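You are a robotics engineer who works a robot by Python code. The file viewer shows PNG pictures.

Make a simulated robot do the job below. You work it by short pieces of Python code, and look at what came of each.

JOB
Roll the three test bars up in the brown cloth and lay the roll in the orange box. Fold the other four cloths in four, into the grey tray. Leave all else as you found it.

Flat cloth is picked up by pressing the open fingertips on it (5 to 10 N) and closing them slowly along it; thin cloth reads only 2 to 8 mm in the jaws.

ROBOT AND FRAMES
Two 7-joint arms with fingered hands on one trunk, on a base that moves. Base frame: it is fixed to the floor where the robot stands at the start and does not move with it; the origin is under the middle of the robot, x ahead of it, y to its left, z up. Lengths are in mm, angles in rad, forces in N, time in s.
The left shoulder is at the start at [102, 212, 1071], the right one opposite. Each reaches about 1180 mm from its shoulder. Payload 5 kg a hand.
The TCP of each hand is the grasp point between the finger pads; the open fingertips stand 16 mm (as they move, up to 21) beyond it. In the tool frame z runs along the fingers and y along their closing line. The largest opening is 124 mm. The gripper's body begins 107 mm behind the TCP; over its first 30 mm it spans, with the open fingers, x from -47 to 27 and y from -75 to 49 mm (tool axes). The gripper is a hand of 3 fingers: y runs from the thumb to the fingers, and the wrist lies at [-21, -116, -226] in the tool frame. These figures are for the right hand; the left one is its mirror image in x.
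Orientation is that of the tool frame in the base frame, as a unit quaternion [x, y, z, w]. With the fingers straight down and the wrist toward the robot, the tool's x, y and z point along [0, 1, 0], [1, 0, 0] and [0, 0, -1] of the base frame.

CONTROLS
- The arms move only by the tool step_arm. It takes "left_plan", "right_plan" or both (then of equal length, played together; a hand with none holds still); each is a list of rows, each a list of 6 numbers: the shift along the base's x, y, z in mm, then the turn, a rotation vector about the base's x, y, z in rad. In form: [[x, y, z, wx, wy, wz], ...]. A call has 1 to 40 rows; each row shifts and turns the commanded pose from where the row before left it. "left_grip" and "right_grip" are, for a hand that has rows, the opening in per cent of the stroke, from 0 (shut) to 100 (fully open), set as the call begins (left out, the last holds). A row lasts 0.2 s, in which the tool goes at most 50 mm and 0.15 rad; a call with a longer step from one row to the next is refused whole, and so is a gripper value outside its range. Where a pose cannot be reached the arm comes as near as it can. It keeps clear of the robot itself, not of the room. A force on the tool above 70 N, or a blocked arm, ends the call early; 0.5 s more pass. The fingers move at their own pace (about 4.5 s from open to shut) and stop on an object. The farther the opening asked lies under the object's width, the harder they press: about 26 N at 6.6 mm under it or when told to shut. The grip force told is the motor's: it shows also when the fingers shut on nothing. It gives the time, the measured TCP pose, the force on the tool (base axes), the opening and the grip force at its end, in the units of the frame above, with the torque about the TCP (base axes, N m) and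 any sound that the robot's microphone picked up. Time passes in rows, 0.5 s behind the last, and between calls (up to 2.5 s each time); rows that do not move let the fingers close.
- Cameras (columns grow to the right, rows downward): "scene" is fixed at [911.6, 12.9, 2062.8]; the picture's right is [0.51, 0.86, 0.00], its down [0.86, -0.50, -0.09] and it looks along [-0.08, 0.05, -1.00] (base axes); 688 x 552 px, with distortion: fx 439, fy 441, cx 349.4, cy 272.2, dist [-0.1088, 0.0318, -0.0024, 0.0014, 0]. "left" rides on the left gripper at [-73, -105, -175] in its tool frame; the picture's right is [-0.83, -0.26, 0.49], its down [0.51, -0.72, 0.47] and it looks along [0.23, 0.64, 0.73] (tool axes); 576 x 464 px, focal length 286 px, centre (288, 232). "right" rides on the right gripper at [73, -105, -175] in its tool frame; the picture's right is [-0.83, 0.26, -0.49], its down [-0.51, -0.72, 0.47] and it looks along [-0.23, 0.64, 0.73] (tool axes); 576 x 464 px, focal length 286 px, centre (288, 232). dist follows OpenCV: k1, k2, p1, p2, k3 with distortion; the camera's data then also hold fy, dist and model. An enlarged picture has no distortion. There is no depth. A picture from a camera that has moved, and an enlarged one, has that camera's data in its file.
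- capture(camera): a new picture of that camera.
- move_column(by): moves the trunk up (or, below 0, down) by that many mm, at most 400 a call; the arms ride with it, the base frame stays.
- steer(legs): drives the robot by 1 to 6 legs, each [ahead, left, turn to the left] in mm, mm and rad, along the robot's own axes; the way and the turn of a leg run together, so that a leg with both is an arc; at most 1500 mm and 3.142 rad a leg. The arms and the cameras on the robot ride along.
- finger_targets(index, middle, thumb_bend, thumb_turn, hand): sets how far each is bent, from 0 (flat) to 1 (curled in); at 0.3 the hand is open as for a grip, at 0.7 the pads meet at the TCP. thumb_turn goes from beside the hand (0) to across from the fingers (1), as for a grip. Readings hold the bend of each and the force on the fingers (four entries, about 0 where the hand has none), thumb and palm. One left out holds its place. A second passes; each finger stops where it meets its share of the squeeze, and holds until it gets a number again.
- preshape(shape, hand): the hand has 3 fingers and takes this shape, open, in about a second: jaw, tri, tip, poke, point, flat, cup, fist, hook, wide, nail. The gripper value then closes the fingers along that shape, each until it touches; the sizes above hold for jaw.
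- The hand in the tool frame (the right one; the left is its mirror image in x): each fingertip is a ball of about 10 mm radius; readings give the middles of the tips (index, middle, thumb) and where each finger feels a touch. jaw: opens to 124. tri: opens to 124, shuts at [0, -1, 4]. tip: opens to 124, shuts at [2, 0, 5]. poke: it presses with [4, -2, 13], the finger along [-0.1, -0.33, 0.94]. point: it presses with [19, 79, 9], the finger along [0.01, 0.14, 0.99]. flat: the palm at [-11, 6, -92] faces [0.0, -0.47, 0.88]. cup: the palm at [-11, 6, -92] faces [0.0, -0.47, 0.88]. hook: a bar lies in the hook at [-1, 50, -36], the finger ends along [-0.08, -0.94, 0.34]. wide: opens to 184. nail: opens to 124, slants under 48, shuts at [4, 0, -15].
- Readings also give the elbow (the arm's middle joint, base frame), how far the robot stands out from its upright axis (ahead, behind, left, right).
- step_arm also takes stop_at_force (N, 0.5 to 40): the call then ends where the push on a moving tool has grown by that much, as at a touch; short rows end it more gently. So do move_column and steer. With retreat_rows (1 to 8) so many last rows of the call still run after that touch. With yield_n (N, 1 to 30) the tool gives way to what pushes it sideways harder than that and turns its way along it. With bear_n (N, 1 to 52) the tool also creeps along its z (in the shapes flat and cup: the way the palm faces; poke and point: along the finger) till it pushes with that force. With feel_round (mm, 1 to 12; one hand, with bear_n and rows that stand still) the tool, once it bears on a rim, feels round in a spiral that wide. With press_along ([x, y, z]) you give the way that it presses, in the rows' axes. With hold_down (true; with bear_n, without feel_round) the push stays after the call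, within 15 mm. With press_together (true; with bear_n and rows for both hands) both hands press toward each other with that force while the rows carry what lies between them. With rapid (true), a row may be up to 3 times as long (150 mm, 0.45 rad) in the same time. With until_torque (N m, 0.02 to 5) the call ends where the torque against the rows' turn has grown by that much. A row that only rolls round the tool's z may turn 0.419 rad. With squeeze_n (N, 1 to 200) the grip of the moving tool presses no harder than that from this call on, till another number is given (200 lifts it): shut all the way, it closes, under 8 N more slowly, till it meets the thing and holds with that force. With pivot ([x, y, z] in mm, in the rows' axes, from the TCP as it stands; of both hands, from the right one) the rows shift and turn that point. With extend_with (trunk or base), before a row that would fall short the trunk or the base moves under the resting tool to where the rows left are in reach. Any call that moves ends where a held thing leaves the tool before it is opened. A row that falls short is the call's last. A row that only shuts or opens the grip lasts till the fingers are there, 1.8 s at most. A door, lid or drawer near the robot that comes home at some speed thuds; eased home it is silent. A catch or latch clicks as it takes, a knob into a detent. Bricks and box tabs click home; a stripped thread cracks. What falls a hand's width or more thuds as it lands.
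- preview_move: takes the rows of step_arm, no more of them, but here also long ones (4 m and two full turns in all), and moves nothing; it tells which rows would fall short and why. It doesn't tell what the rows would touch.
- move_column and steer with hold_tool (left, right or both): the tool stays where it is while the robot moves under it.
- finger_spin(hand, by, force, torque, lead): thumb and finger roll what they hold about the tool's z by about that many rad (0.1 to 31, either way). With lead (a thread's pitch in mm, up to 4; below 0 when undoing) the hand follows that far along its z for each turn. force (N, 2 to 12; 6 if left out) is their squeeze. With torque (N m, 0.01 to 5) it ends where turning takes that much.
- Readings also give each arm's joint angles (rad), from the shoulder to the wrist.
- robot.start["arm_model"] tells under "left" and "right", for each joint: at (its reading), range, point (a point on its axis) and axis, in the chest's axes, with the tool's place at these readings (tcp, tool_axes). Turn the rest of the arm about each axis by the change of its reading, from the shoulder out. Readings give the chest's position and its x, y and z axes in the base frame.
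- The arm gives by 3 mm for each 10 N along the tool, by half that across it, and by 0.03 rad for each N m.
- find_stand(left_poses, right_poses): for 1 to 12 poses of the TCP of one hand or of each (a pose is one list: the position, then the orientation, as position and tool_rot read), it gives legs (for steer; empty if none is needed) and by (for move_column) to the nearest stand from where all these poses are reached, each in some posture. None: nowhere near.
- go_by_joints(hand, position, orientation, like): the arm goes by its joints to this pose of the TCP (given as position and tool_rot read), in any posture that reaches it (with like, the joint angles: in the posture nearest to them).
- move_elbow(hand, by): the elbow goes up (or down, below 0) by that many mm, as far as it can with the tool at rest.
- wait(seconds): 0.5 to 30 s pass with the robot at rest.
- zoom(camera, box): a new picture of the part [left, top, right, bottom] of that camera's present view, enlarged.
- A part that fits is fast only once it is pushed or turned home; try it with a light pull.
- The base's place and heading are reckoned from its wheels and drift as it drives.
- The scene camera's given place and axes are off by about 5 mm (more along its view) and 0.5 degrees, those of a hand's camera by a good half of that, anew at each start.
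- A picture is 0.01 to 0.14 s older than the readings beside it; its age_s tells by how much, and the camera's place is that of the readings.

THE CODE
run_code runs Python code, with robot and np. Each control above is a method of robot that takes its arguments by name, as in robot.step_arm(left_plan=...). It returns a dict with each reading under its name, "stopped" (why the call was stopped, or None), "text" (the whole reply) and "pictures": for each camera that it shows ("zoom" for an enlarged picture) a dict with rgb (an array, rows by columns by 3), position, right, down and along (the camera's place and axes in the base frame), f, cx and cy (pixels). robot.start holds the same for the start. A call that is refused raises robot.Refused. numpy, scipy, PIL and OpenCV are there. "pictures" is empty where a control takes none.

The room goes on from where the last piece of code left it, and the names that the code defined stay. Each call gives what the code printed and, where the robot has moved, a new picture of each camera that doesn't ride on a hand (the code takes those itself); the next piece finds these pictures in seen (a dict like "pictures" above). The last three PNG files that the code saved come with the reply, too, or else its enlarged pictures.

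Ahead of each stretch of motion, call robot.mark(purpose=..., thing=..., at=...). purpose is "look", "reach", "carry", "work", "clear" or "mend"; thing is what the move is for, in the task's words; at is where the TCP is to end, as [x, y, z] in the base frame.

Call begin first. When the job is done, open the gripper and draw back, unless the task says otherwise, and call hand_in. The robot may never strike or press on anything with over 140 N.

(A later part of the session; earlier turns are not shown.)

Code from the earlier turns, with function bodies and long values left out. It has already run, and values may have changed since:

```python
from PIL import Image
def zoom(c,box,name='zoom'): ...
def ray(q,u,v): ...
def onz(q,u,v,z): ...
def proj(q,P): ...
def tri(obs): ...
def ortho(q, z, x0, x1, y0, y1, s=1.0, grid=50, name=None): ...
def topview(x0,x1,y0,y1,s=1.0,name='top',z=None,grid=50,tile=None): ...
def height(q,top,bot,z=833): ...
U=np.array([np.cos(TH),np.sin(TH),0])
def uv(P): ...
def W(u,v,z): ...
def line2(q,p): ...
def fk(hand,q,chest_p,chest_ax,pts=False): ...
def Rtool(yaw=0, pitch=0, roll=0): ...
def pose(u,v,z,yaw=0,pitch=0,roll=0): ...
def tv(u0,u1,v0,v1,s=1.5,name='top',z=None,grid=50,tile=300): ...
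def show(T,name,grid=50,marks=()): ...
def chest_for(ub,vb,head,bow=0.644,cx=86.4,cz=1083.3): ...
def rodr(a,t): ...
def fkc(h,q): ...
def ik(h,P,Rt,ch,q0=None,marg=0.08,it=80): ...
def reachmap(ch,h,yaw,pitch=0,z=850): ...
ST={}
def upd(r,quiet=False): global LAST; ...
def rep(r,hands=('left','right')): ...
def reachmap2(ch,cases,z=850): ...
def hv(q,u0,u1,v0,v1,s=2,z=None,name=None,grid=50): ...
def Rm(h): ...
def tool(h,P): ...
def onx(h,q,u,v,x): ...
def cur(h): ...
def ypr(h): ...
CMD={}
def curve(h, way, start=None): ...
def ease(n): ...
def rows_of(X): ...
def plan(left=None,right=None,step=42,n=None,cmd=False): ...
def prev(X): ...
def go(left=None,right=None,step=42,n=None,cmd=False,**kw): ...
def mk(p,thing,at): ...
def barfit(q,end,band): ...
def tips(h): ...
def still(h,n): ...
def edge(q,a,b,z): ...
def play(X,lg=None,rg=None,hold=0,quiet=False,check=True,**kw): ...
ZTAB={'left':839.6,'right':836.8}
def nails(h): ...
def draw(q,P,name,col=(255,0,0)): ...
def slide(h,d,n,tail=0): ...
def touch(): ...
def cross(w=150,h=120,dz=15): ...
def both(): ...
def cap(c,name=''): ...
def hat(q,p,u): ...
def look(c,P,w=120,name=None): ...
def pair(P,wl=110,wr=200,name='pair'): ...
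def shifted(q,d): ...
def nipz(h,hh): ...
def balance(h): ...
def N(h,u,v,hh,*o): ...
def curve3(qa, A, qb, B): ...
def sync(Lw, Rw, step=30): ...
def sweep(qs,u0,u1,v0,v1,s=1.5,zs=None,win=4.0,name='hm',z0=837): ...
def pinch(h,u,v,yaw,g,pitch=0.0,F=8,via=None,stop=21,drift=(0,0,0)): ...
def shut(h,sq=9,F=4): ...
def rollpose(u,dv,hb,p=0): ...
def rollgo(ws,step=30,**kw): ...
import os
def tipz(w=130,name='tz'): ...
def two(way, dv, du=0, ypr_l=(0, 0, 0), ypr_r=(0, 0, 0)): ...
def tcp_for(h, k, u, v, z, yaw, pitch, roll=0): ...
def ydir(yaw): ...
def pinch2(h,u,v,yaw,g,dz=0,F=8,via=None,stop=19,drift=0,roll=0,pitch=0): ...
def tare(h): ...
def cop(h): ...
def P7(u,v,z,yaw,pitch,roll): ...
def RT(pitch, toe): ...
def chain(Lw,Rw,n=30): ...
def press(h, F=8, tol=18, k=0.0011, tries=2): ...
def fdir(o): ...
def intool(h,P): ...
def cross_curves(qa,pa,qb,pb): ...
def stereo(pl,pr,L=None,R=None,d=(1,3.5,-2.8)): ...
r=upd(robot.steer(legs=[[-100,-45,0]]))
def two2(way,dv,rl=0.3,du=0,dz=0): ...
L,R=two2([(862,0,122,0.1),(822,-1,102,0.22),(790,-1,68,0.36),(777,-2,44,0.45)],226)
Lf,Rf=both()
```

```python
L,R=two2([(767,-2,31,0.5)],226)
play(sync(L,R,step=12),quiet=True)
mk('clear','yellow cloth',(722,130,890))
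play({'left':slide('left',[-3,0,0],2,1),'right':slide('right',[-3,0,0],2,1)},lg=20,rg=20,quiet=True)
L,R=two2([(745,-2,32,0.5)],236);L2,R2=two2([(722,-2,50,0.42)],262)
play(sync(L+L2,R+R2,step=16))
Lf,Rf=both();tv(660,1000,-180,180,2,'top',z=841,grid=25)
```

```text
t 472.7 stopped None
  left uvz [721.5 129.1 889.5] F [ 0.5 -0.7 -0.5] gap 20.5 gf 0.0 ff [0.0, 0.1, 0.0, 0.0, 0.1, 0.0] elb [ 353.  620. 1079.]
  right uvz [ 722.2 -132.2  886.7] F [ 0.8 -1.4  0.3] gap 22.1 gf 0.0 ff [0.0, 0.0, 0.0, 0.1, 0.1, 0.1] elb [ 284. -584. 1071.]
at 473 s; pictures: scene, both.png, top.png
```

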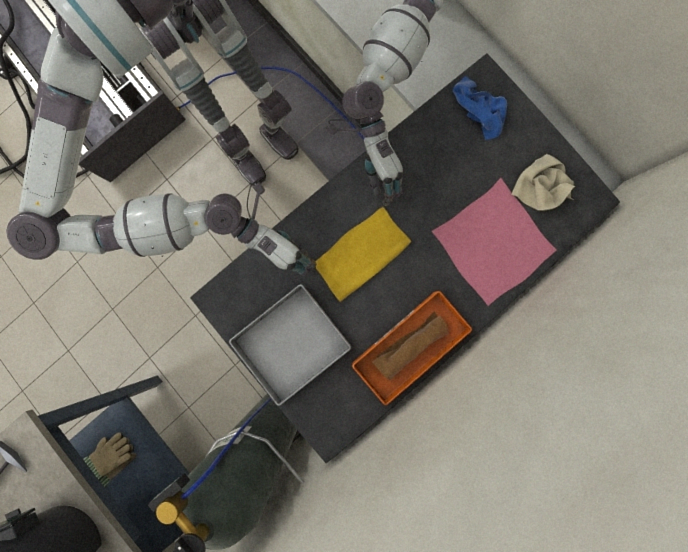

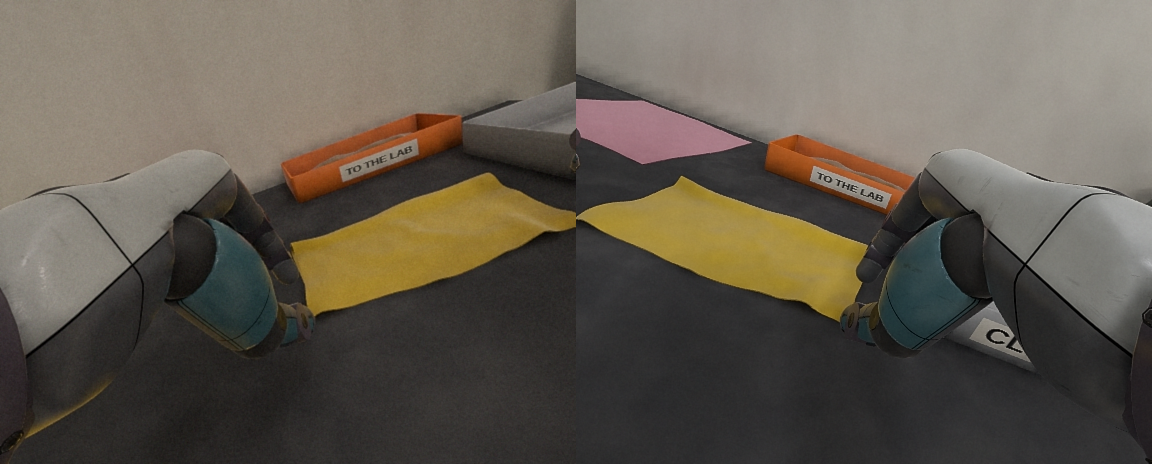

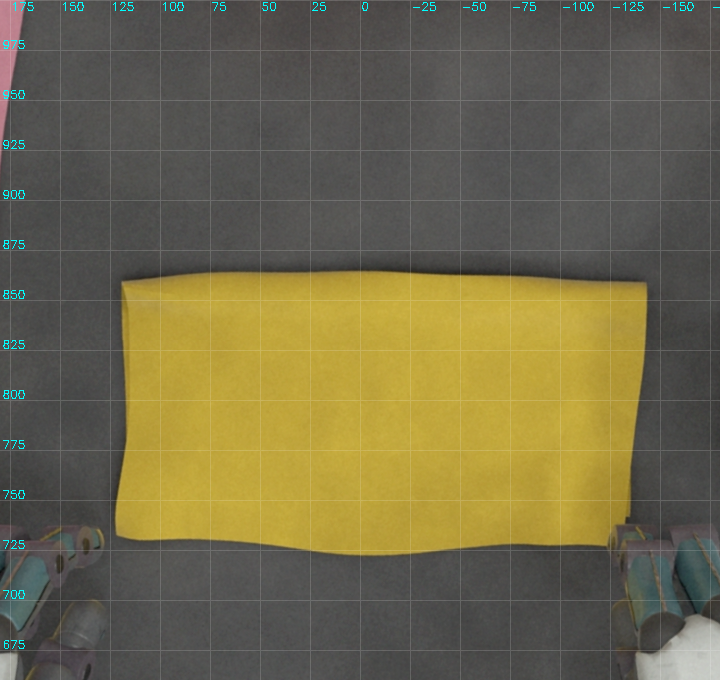

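```python
mk('reach','yellow cloth, to slide it to the table edge',(800,-2,856))
go([(690,190,930,0,0.7,-0.45)],[(755,-85,905,0.7,0.2,0.15),(800,-2,885,1.5,0,0)],step=40,rg=96,lg=40,hold=4);tare('right');print(ST['right_fingertips'])
go(right=[(800,-2,ZTAB['right']+18,1.5,0,0)],step=20,quiet=True)
y=press('right',F=5,tol=40,k=0.0003)
tv(660,1000,-180,180,2,'top',z=841,grid=25);print(uv(nails('right')[0]),uv(nails('right')[2]))
```

```text
t 476.6 stopped None
  left uvz [690.7 190.2 929.4] F [-0.1 -0.5 -0.1] gap 37.8 gf 0.0 ff [0.0, 0.0, 0.0, 0.1, 0.0, 0.0] elb [ 256.  677. 1105.]
  right uvz [800.   -2.  885.5] F [ 0.1 -0.8  0.1] gap 97.2 gf 0.0 ff [0.0, 0.0, 0.0, 0.0, 0.0, 0.0] elb [ 507. -436. 1161.]
[[0.1, 57.6, 4.9], [-13.2, -3.6, -57.0], [0.3, -58.4, 4.6]]
   right Ftool [-0.  -0.5 -3.5] centre x,y (np.float64(-0.5), np.float64(36.8)) z 852.4
[804.724  57.129 835.361] [795.065 -65.799 835.053]
at 478 s; pictures: scene, top.png
```

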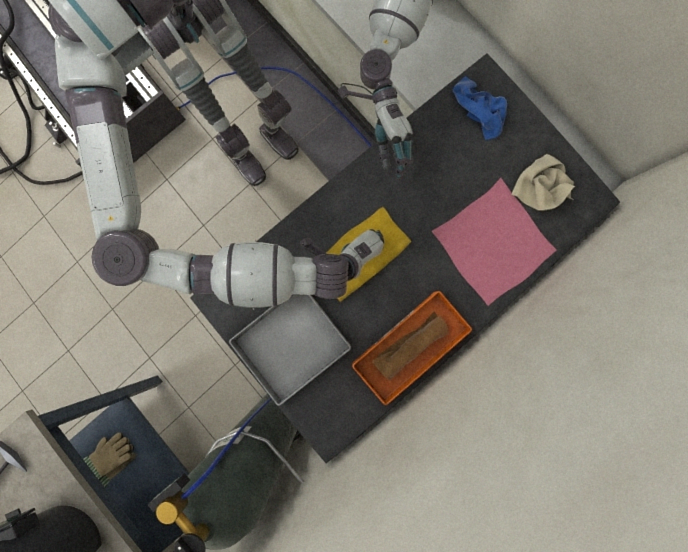

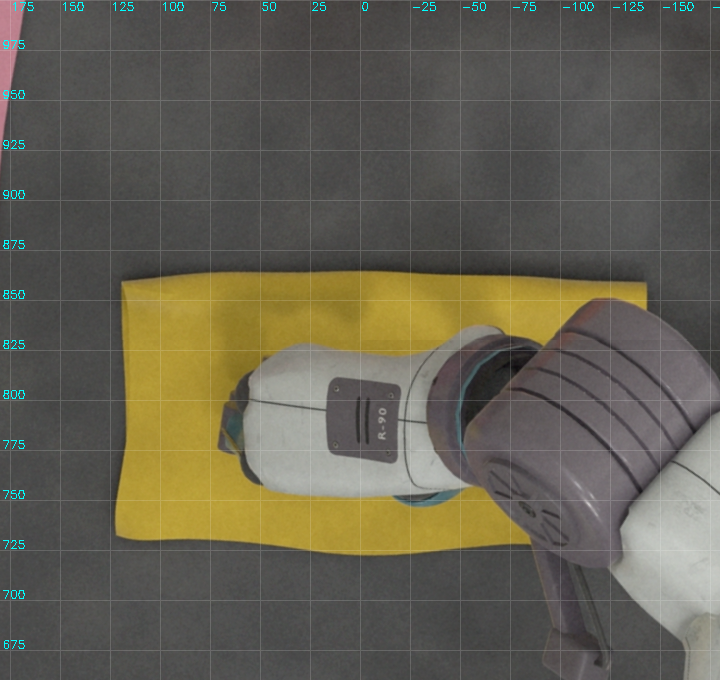

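```python
mk('work','yellow cloth, slide its end over the table edge',(684,20,852))
s=CMD['right'].copy();s[4]+=0.004;s0=CMD['right'].copy()
e=s.copy();e[0]=684;e[1]=20;e[3]=0.01
X={'right':np.array([s0]+[s+(e-s)*t for t in ease(15)[1:]])}
play(X,bear_n=6,press_along=[0,0,-1]);cop('right')
tv(500,860,-160,200,2,'top',z=841,grid=25);Lf,Rf=both()
```

```text
t 481.7 stopped None
  right uvz [684.8  20.3 853.1] F [ 1.5 -1.3  6.2] gap 82.9 gf 0.1 ff [0.1, 0.0, 0.0, 0.0, 0.1, 0.0] elb [ 473. -435. 1071.]
   right Ftool [-0.4  1.4 -6.1] centre x,y (np.float64(3.7), np.float64(-26.7)) z 853.1
at 482 s; pictures: scene, top.png, both.png
```

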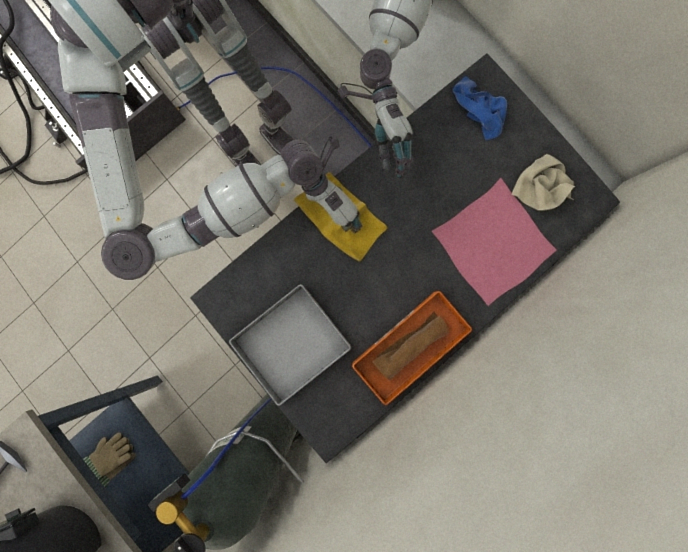

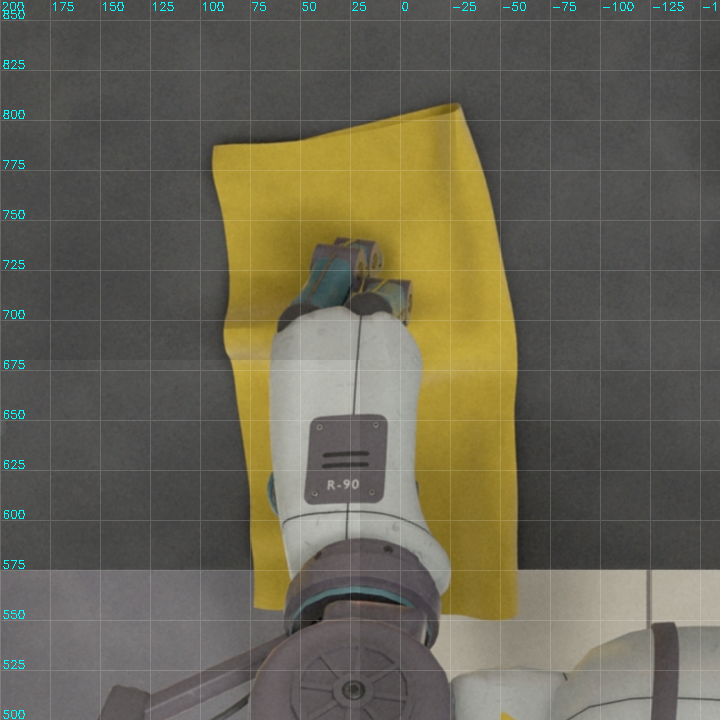

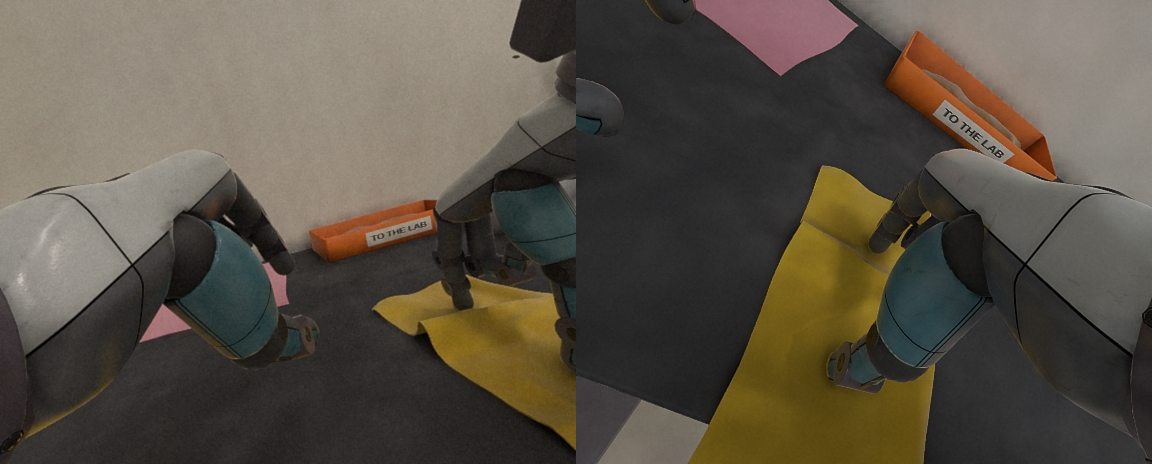

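```python
play({'right':still('right',2)},bear_n=3,press_along=[0,0,-1],rg=98,squeeze_n=9)
mk('reach','yellow cloth, its overhanging end',(567,-40,840))
X=plan([(600,175,925,0,0.95,-0.5),(520,125,885,0,1.15,-0.5),(515,95,852,0,1.2,-0.5)],
       [(682,16,885,0,0.05,0.03),(610,-50,925,0,0.65,0.35),(520,-80,890,0,1.1,0.5),(515,-68,849,0,1.2,0.5)],step=42)
play(X,lg=44,rg=44,hold=1)
tv(500,860,-160,200,2,'top',z=841,grid=25);Lf,Rf=both()
```

```text
t 482.9 stopped None
  right uvz [684.4  20.7 852.5] F [ 0.7 -1.4  5. ] gap 98.0 gf 0.0 ff [0.1, 0.0, 0.0, 0.1, 0.0, 0.1] elb [ 473. -435. 1071.]
t 486.0 stopped None
  left uvz [514.9  95.  852.3] F [ 0.1 -0.4 -0.6] gap 42.1 gf 0.0 ff [0.0, 0.0, 0.0, 0.0, 0.1, 0.2] elb [192. 621. 974.]
  right uvz [514.1 -68.3 848. ] F [ 0.7 -1.9  0.4] gap 43.7 gf 0.0 ff [0.1, 0.0, 0.0, 0.1, 0.0, 0.0] elb [ 222. -576. 1018.]
at 486 s; pictures: scene, top.png, both.png
```

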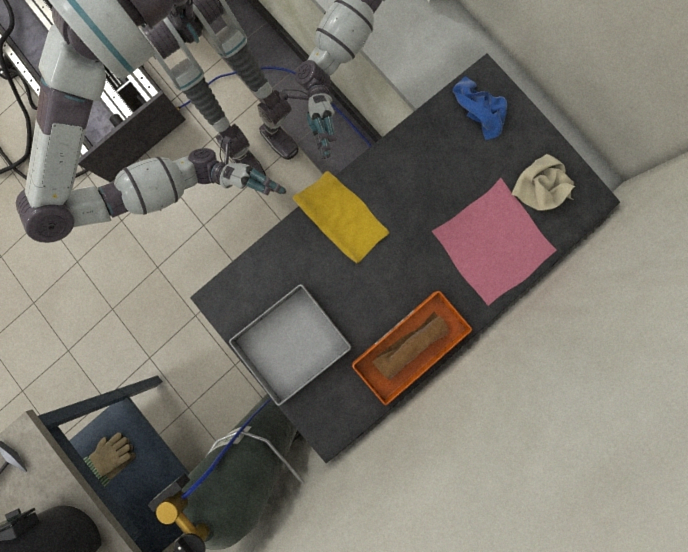

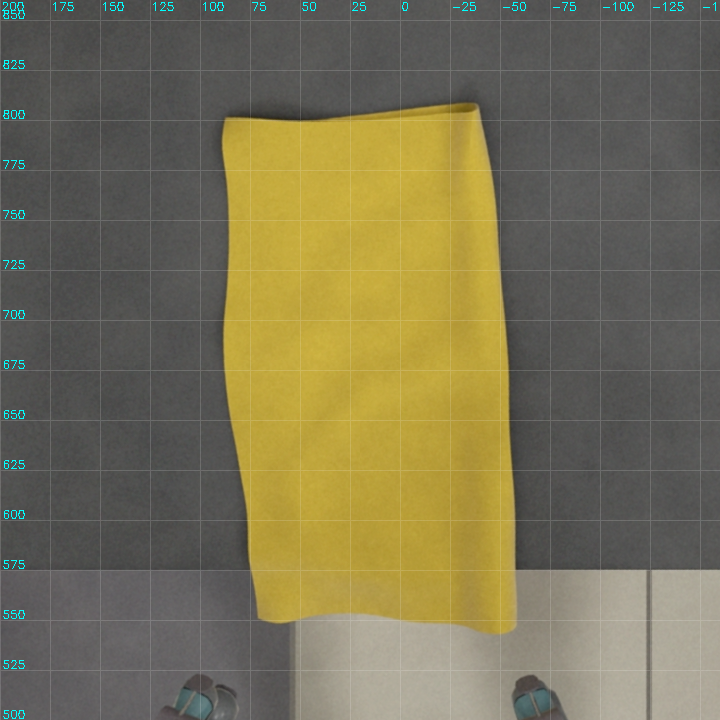

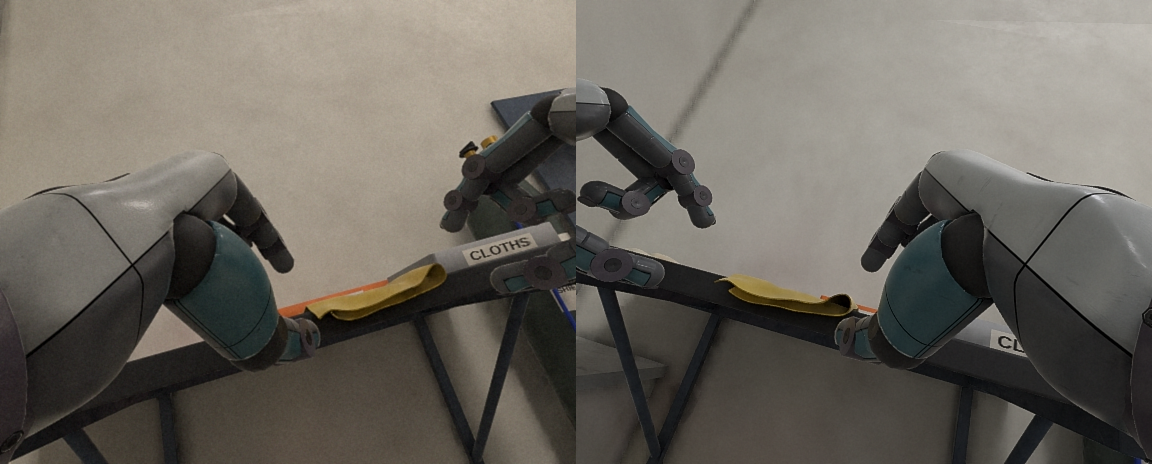

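```python
a=zoom('left',[285,230,465,375],None);b=zoom('right',[120,225,300,370],None)
Image.fromarray(np.hstack([a['rgb'],b['rgb']])).save('pair.png')
```

```text
at 486 s; pictures: pair.png
```

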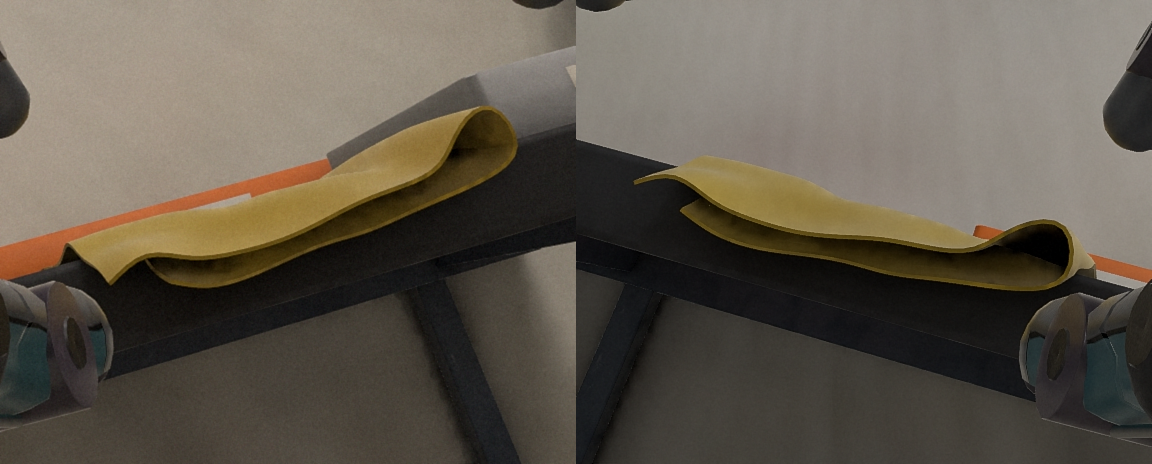

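```python
for nm,pl,pr in[('top corner',(110,284),(59,181)),('bottom corner',(146,260),(105,208)),('loop top',(481,107),(468,220)),('loop side',(516,147),(499,255)),('mid low',(208,286),(185,256))]:
    print(nm,stereo(pl,pr,a,b,d=(0,0,0)),stereo(pl,pr,a,b))
sc=zoom('scene',[270,140,350,204],'s')
# fingertips in the scene view against their told places
for h in('left','right'):
    print(h,[uv(p).round(1) for p in tips(h)])
draw(sc,list(tips('left'))+list(tips('right')),'d')
# table edge: top edge points seen by each camera, at planes u=const
def onu(q,px,py,u):
    o,d=ray(q,px,py);return uv(o+d*(u-o@U)/(d@U)).round(1)
print([onu(a,30,273,u) for u in(575,585)],[onu(b,30,152,u) for u in(575,585)],[onu(b,545,287,u) for u in(575,585)])
print('under edge',[onu(a,200,322,u) for u in(580,)],[onu(b,200,283,u) for u in(580,)])
```

```text
top corner (array([548.2,  70.5, 827.4]), [0.4, 0.4]) (array([552.7,  73.3, 826.1]), [1.9, 1.9])
bottom corner (array([554.4,  58. , 827.4]), [3.1, 3.1]) (array([559.1,  60.6, 826.1]), [1.7, 1.7])
loop top (array([543.7, -45.2, 845.6]), [0.1, 0.1]) (array([548.5, -44.4, 844.7]), [1.4, 1.4])
loop side (array([550.1, -54.7, 836.2]), [3.2, 3.2]) (array([555. , -54. , 835.1]), [4.7, 4.7])
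mid low (array([572.6,  38.5, 818.7]), [1.0, 1.0]) (array([577.7,  40.9, 817.2]), [0.5, 0.5])
left [array([529.5,  91.4, 879.4]), array([472.4, 132. , 864.1]), array([506.3,  93.3, 819.3])]
right [array([528.7, -64.5, 875.5]), array([ 472.4, -106.8,  859.6]), array([506. , -66.3, 815.9])]
[array([575. ,  87.2, 836.4]), array([585. ,  86.2, 836.9])] [array([575. , 100.6, 835. ]), array([585. , 107.4, 835.6])] [array([575. , -67.1, 836.2]), array([585. , -66.4, 836.9])]
under edge [array([580. ,  42.1, 810.6])] [array([580. ,  34.3, 811.5])]
at 486 s; pictures: s.png, d.png
```

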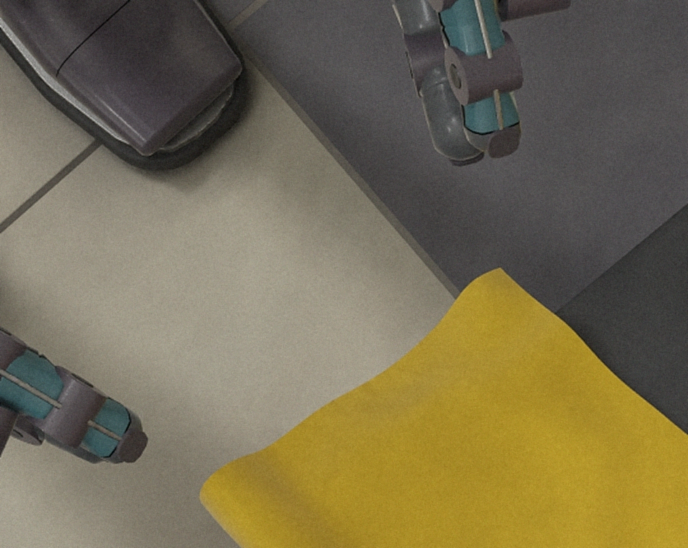

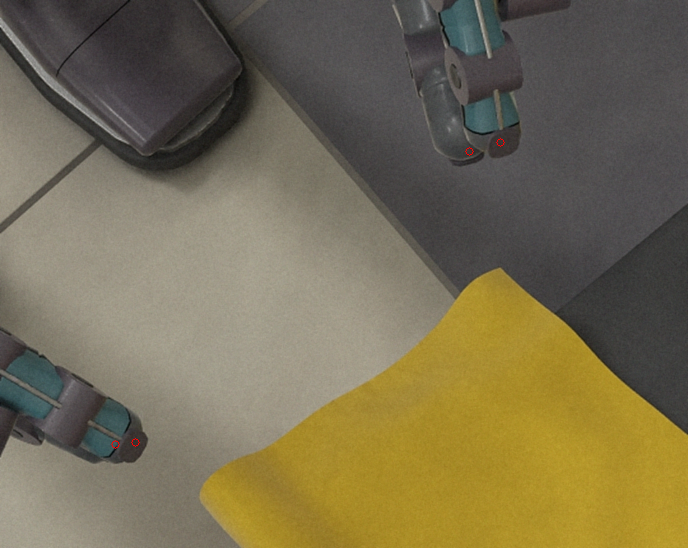

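```python
mk('reach','yellow cloth, its overhanging end',(566,50,845))
go([(535,68,838,0,1.2,-0.5),(577,50,835,0,1.2,-0.5)],[(535,-58,839,0,1.2,0.5),(574,-47,838,0,1.2,0.5)],step=22,stop_at_force=3)
a,b=pair(W(565,0,835),300,300)
for h in('left','right'): print(h,[uv(p).round(1) for p in tips(h)])
```

```text
t 489.7 stopped None
  left uvz [577.2  49.4 834.8] F [ 0.3 -0.2 -0.2] gap 42.1 gf 0.0 ff [0.1, 0.1, 0.0, 0.0, 0.0, 0.0] elb [229. 577. 934.]
  right uvz [575.3 -47.4 837.3] F [ 0.3 -2.   0.5] gap 43.7 gf 0.0 ff [0.1, 0.1, 0.0, 0.0, 0.0, 0.0] elb [ 253. -555.  999.]
left [array([591.8,  45.7, 861.9]), array([534.7,  86.5, 846.6]), array([568.4,  47.7, 801.8])]
right [array([590.3, -43.6, 864.6]), array([533.8, -86. , 849.6]), array([566.8, -45.5, 805.3])]
at 490 s; pictures: scene, pair.png
```

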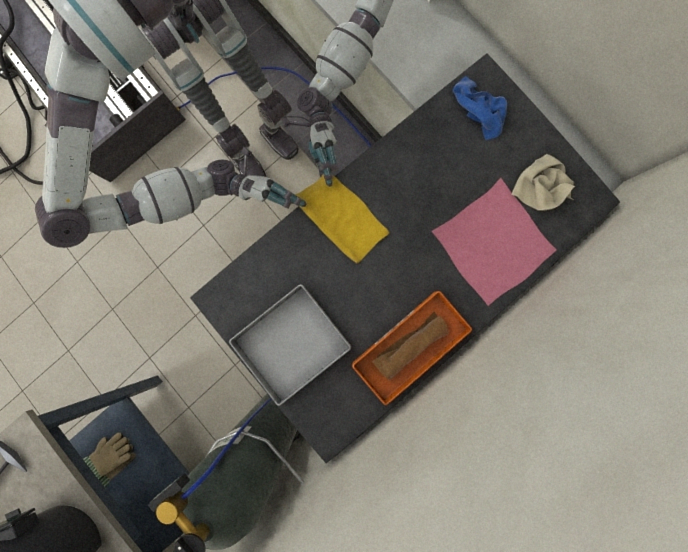

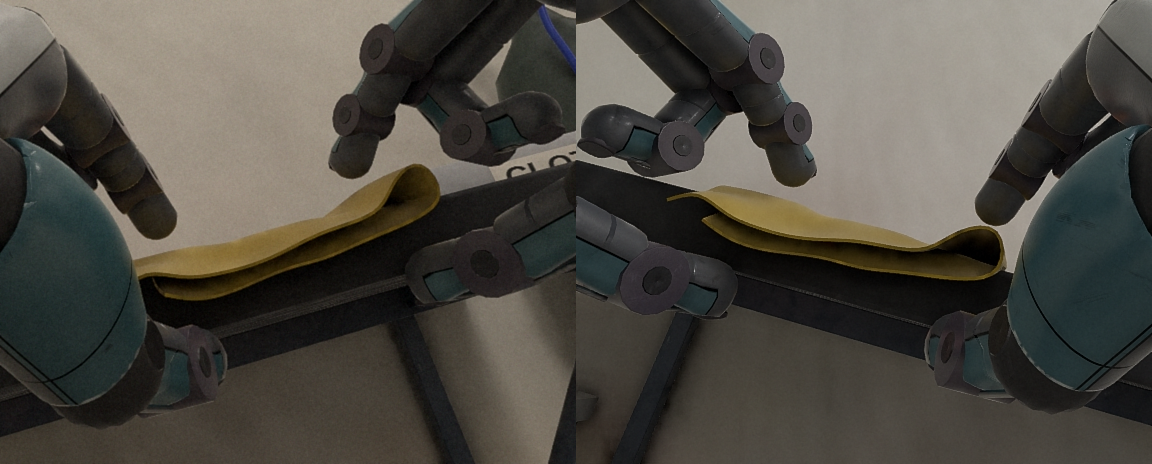

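```python
play({'left':slide('left',[-9,0,9],7,5),'right':slide('right',[-9,0,7],7,5)},lg=0,rg=0,squeeze_n=9)
a,b=pair(W(565,0,840),300,300)
for h in('left','right'): print(h,ST[h+'_fingertips'])
tv(500,860,-160,200,2,'top',z=841,grid=25)
```

```text
t 492.6 stopped None
  left uvz [568.4  50.2 843.7] F [ 0.3 -0.7 -0.2] gap 0.0 gf 8.6 ff [0.1, 0.0, 0.0, 0.1, 0.0, 0.0] elb [225. 581. 938.]
  right uvz [565.5 -46.7 844.3] F [ 0.8 -2.   0.5] gap 0.0 gf 8.9 ff [0.0, 0.1, 0.1, 0.0, 0.0, 0.1] elb [ 250. -558. 1004.]
left [[-4.0, 6.0, 5.4], [11.6, -4.9, -66.0], [-0.3, -15.3, 5.5]]
right [[2.9, 8.0, 5.3], [-13.4, -4.0, -64.3], [-0.5, -13.5, 5.1]]
at 494 s; pictures: scene, pair.png, top.png
```

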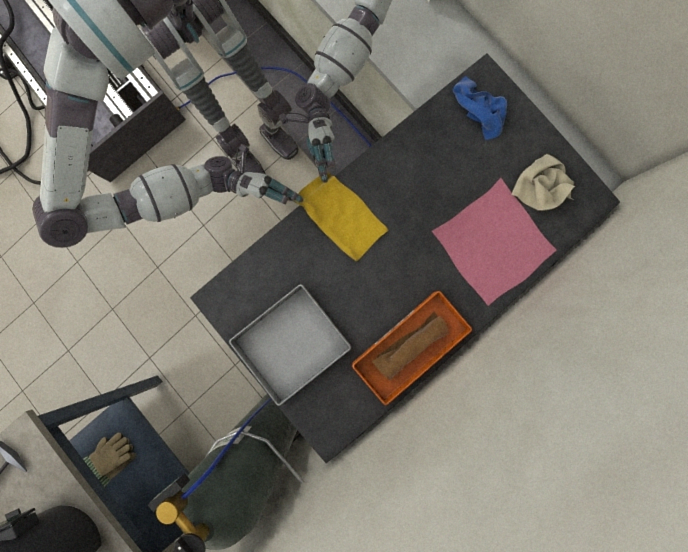

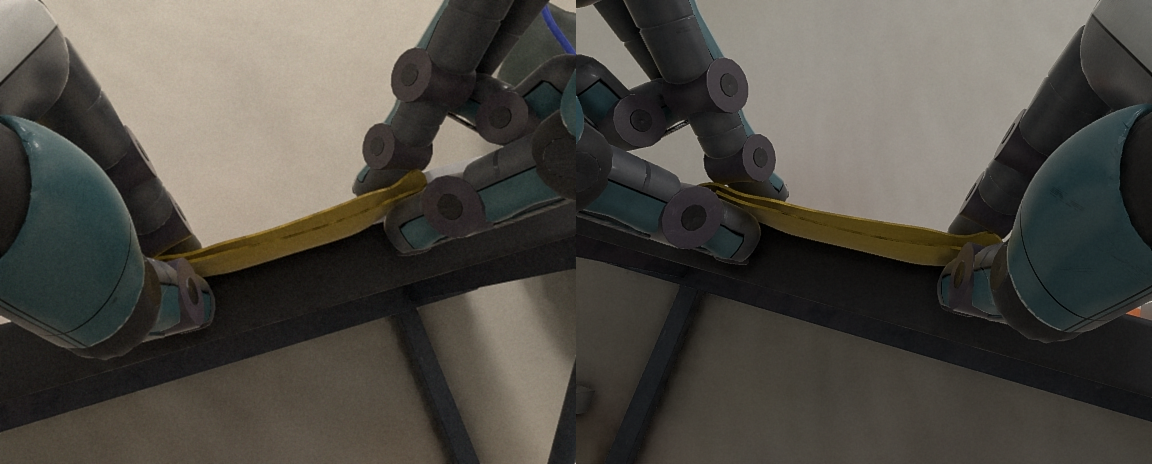

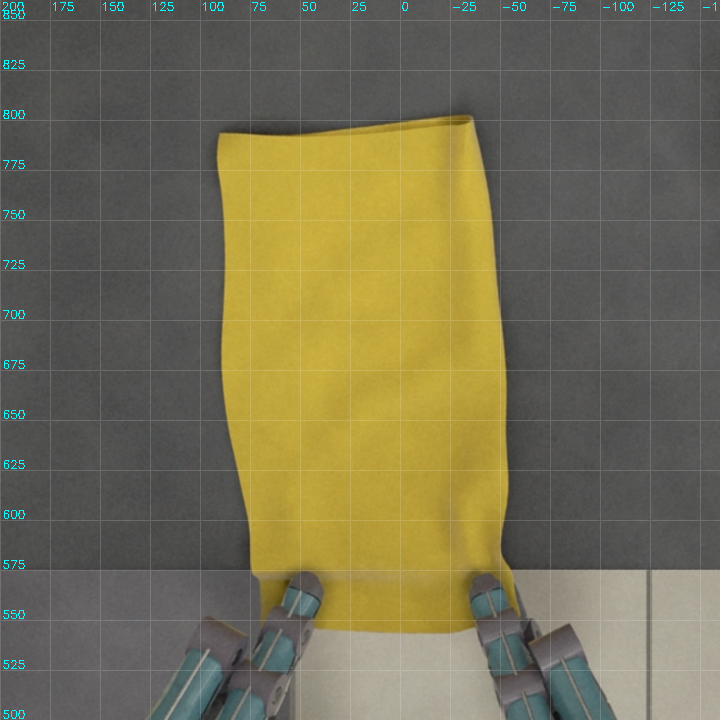

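```python
mk('carry','yellow cloth into the grey tray',(802,-325,1110))
L,R=two2([(595,2,45,1.08),(680,2,135,0.78),(760,-10,245,0.5),(790,-100,312,0.35),(802,-280,316,0.25),(802,-325,300,0.22),(802,-325,272,0.2)],97,rl=0.5,du=3)
X=sync(L,R,step=36);print(len(X['left']))
play(X,hold=2)
Lf,Rf=both();tv(700,1020,-490,-150,1.9,'top',z=860,grid=25)
```

```text
22
t 499.8 stopped None
  left uvz [ 803.5 -276.8 1111.5] F [ 0.1 -0.7 -0.4] gap 0.0 gf 4.4 ff [0.1, 0.0, 0.0, 0.0, 0.1, 0.0] elb [ 582.  267. 1144.]
  right uvz [ 800.4 -374.  1108.7] F [ 0.4 -1.5  0.6] gap 0.0 gf 4.0 ff [0.1, 0.0, 0.0, 0.0, 0.1, 0.1] elb [ 230. -644. 1259.]
at 501 s; pictures: scene, both.png, top.png
```

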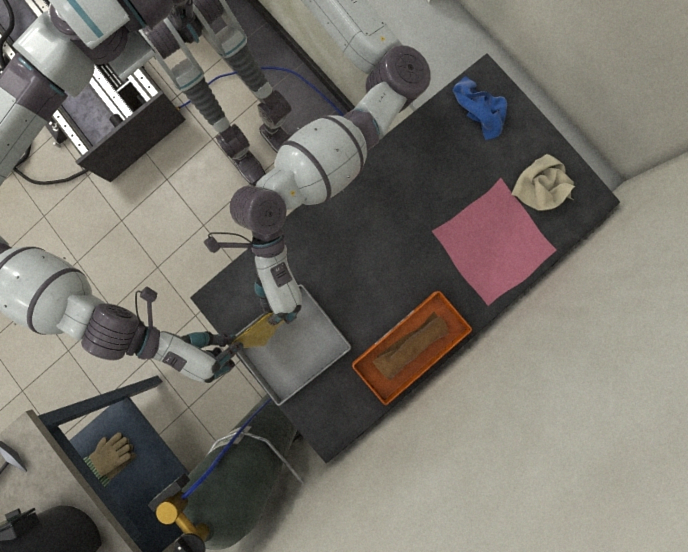

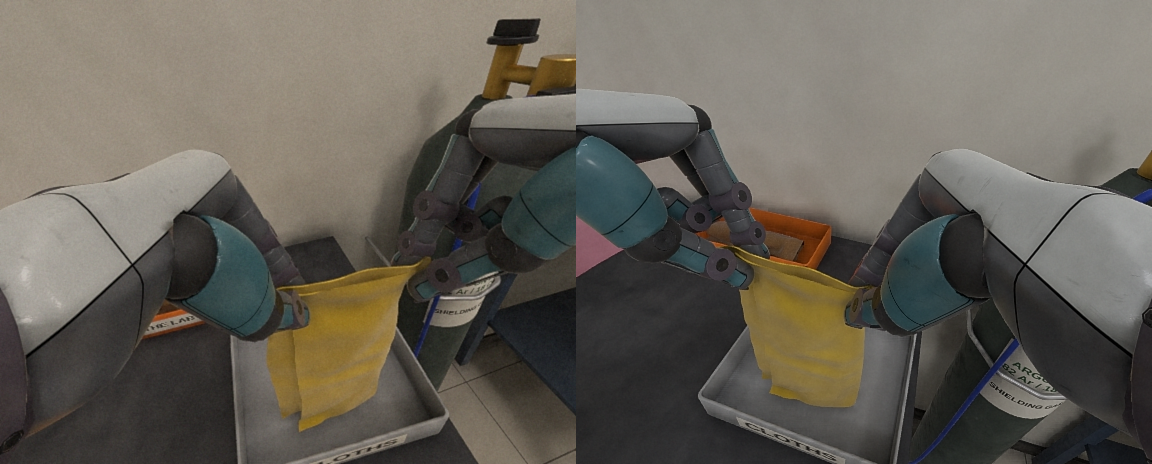

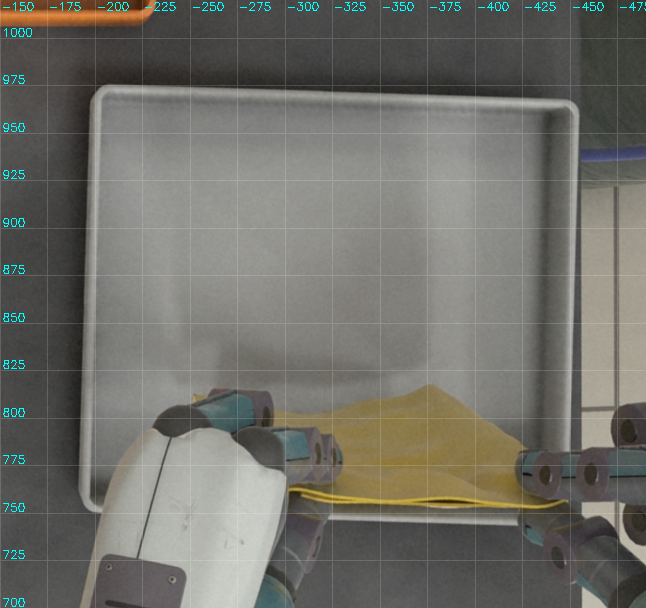

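```python
print(stereo((301,432),(196,396)),stereo((378,392),(276,407)),stereo((283,418),(181,373)))
mk('work','fold the yellow cloth in four in the tray',(945,-325,965))
L,R=two2([(812,-325,252,0.18),(836,-325,232,0.15),(886,-325,186,0.08),(928,-325,145,0.03),(946,-325,128,0.03)],97,rl=0.5,du=3)
play(sync(L,R,step=22))
Lf,Rf=both();tv(700,1020,-490,-150,1.9,'top',z=846,grid=25)
```

```text
(array([ 798.1, -266.3,  856.8]), [2.4, 2.4]) (array([ 808.1, -373.5,  876.1]), [2.6, 2.6]) (array([ 802.5, -248.7,  901.1]), [2.0, 2.0])
t 503.9 stopped None
  left uvz [ 946.8 -276.2  967.9] F [-0.  -0.8 -0.2] gap 0.0 gf 4.5 ff [0.0, 0.1, 0.0, 0.0, 0.0, 0.0] elb [ 573.  212. 1118.]
  right uvz [ 944.  -373.5  964.8] F [ 0.3 -1.5  0.6] gap 0.0 gf 4.3 ff [0.0, 0.0, 0.0, 0.0, 0.1, 0.0] elb [ 391. -569. 1213.]
at 505 s; pictures: scene, both.png, top.png
```

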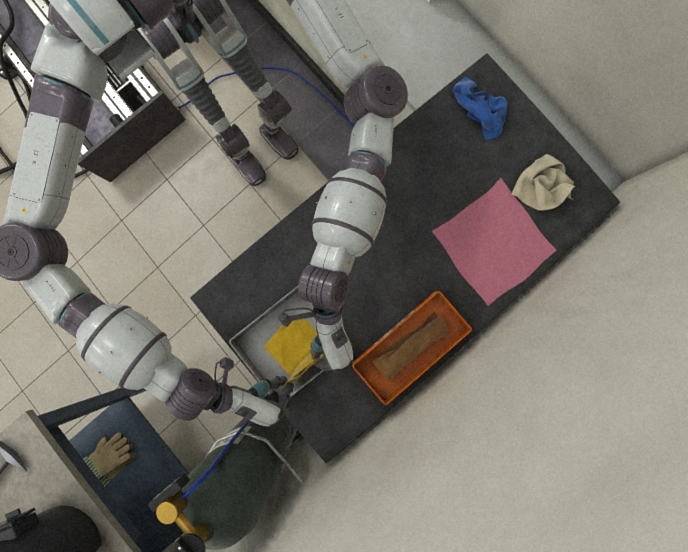

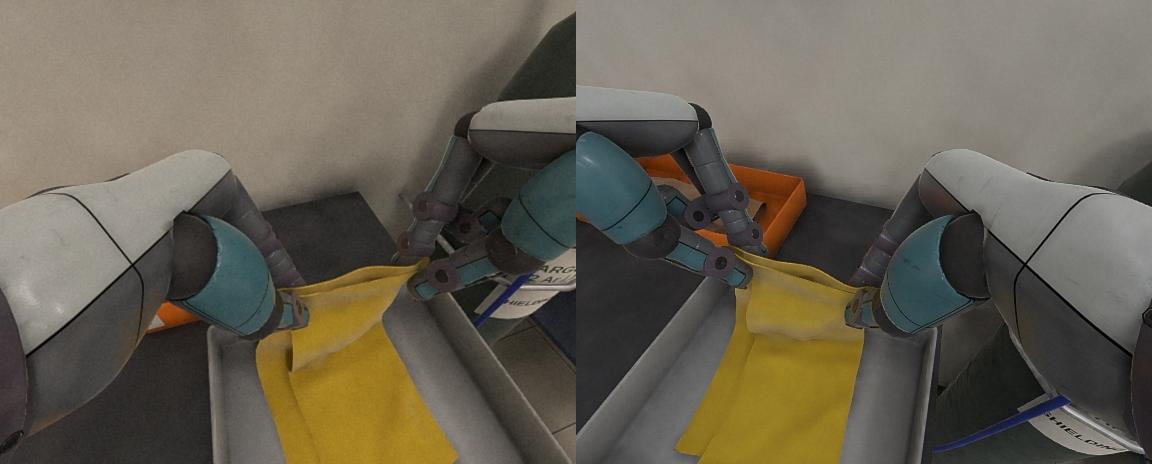

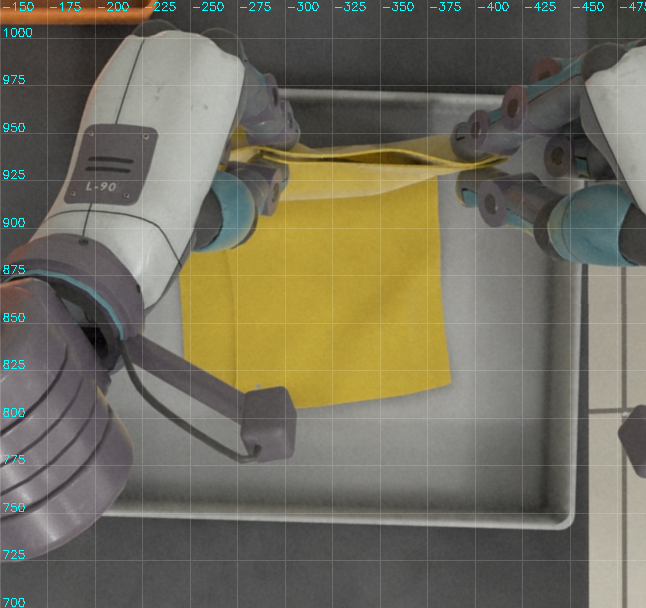

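```python
def two3(way,dv,rl=0.5):
    # way: (u,v,h,pitch,du,dz)
    L=[(w[0]+w[4]/2,w[1]+dv/2,ZTAB['left']+w[2]+w[5]/2,0,w[3],-rl) for w in way]
    R=[(w[0]-w[4]/2,w[1]-dv/2,ZTAB['right']+w[2]-w[5]/2,0,w[3],rl) for w in way]
    return L,R
mk('work','fold the yellow cloth in four in the tray',(845,-321,888))
L,R=two3([(946,-324,124,0.05,-8,4),(925,-323,120,0.1,-12,2),(888,-322,103,0.2,-15,0),(858,-321,72,0.32,-16,0),(846,-321,50,0.38,-16,0)],96)
play(sync(L,R,step=20))
Lf,Rf=both();tv(700,1020,-490,-150,1.9,'top',z=846,grid=25)
```

```text
t 508.0 stopped None
  left uvz [ 838.1 -273.3  890.4] F [ 0.2 -0.5 -0.3] gap 0.0 gf 4.1 ff [0.0, 0.0, 0.1, 0.1, 0.0, 0.0] elb [ 526.  275. 1013.]
  right uvz [ 854.1 -369.9  887.2] F [ 0.2 -1.1  1. ] gap 0.0 gf 3.9 ff [0.0, 0.0, 0.0, 0.0, 0.1, 0.1] elb [ 283. -620. 1181.]
at 508 s; pictures: scene, both.png, top.png
```

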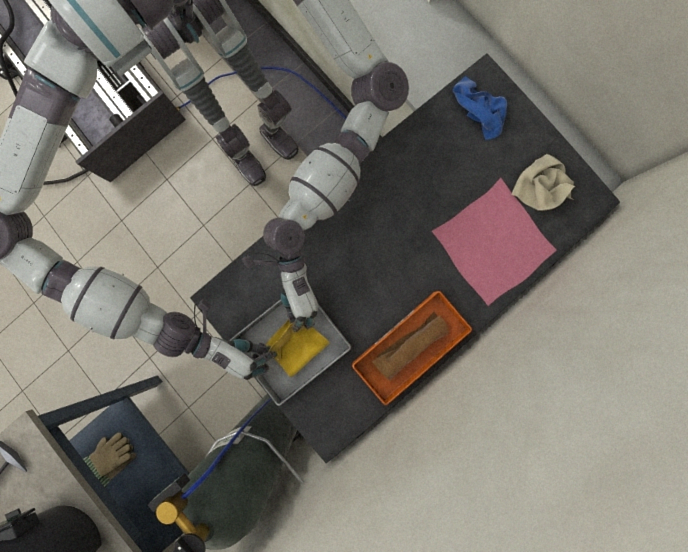

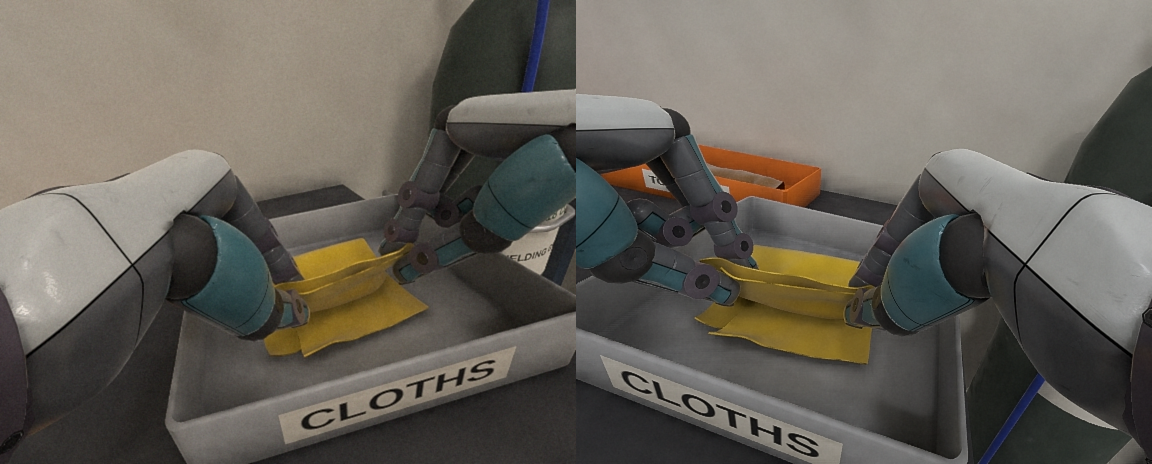

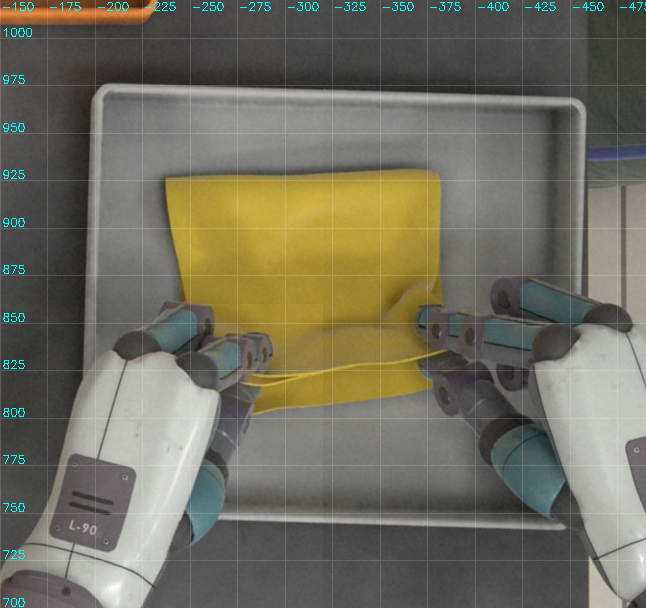

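```python
L,R=two3([(836,-321,38,0.42,-16,0)],96)
play(sync(L,R,step=12),quiet=True)
mk('clear','yellow cloth',(790,-321,960))
play({'left':slide('left',[-3,0,1],2,1),'right':slide('right',[-3,0,1],2,1)},lg=20,rg=20,quiet=True)
L,R=two3([(818,-321,44,0.38,-14,0)],108);L2,R2=two3([(803,-321,72,0.3,-10,0)],135);L3,R3=two3([(790,-321,115,0.25,0,0)],170)
play(sync(L+L2+L3,R+R2+R3,step=18))
Lf,Rf=both();tv(700,1020,-490,-150,1.9,'top',z=846,grid=25)
```

```text
t 512.0 stopped None
  left uvz [ 789.8 -236.4  954.1] F [ 0.1 -0.4 -0.4] gap 20.8 gf 0.1 ff [0.0, 0.1, 0.1, 0.1, 0.1, 0.1] elb [ 537.  317. 1041.]
  right uvz [ 789.  -406.1  951.6] F [ 0.3 -1.3  0.5] gap 21.1 gf 0.1 ff [0.1, 0.1, 0.1, 0.0, 0.1, 0.1] elb [ 219. -645. 1225.]
at 512 s; pictures: scene, both.png, top.png
```

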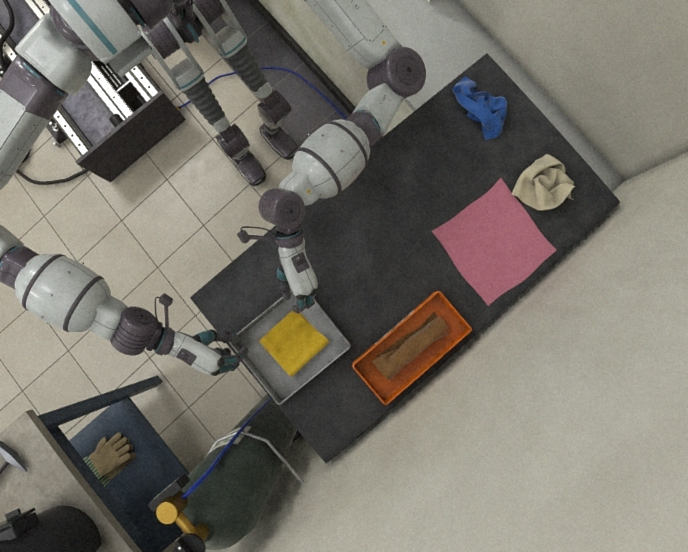

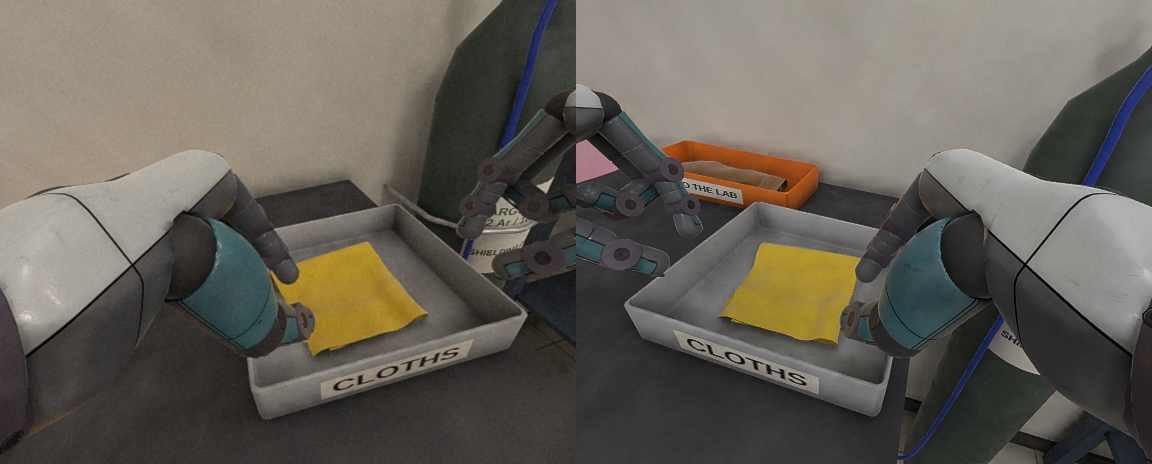

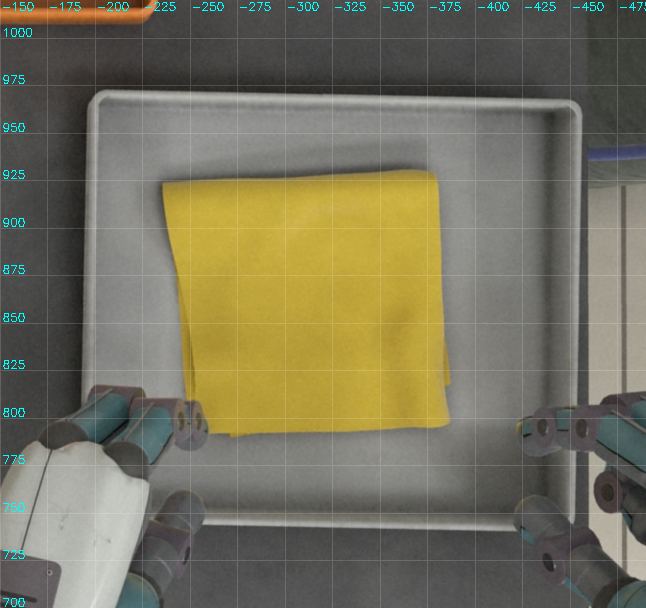

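```python
mk('reach','pink cloth',(936,313,856))
go([(820,-80,965,-0.4,0.15,-0.3),(915,260,930,-1.35,0,-0.05),(936,313,884,-1.62,0,0)],[(700,-280,960,0,0.45,0.5),(600,-90,930,0,0.85,0.5)],step=45,lg=96,rg=44,squeeze_n=30,hold=2);tare('left');print(ST['left_fingertips'])
Lf=cap('left',None);hv(Lf,820,1180,130,490,2,z=ZTAB['left']+1,name='hl',grid=25)
print(uv(nails('left')[0]),uv(nails('left')[2]))
```

```text
t 515.9 stopped None
  left uvz [936.  313.  884.7] F [ 0.1 -0.5 -0.5] gap 99.9 gf 0.0 ff [0.1, 0.0, 0.0, 0.1, 0.0, 0.1] elb [ 524.  473. 1150.]
  right uvz [600.7 -89.8 930. ] F [ 0.7 -1.8  0.7] gap 42.9 gf 0.0 ff [0.1, 0.0, 0.1, 0.0, 0.1, 0.0] elb [ 212. -610. 1077.]
[[0.1, 58.6, 4.7], [12.3, -3.3, -57.1], [-0.3, -58.9, 3.6]]
[932.729 253.009 868.493] [939.195 376.841 868.108]
at 516 s; pictures: scene, hl.png
```

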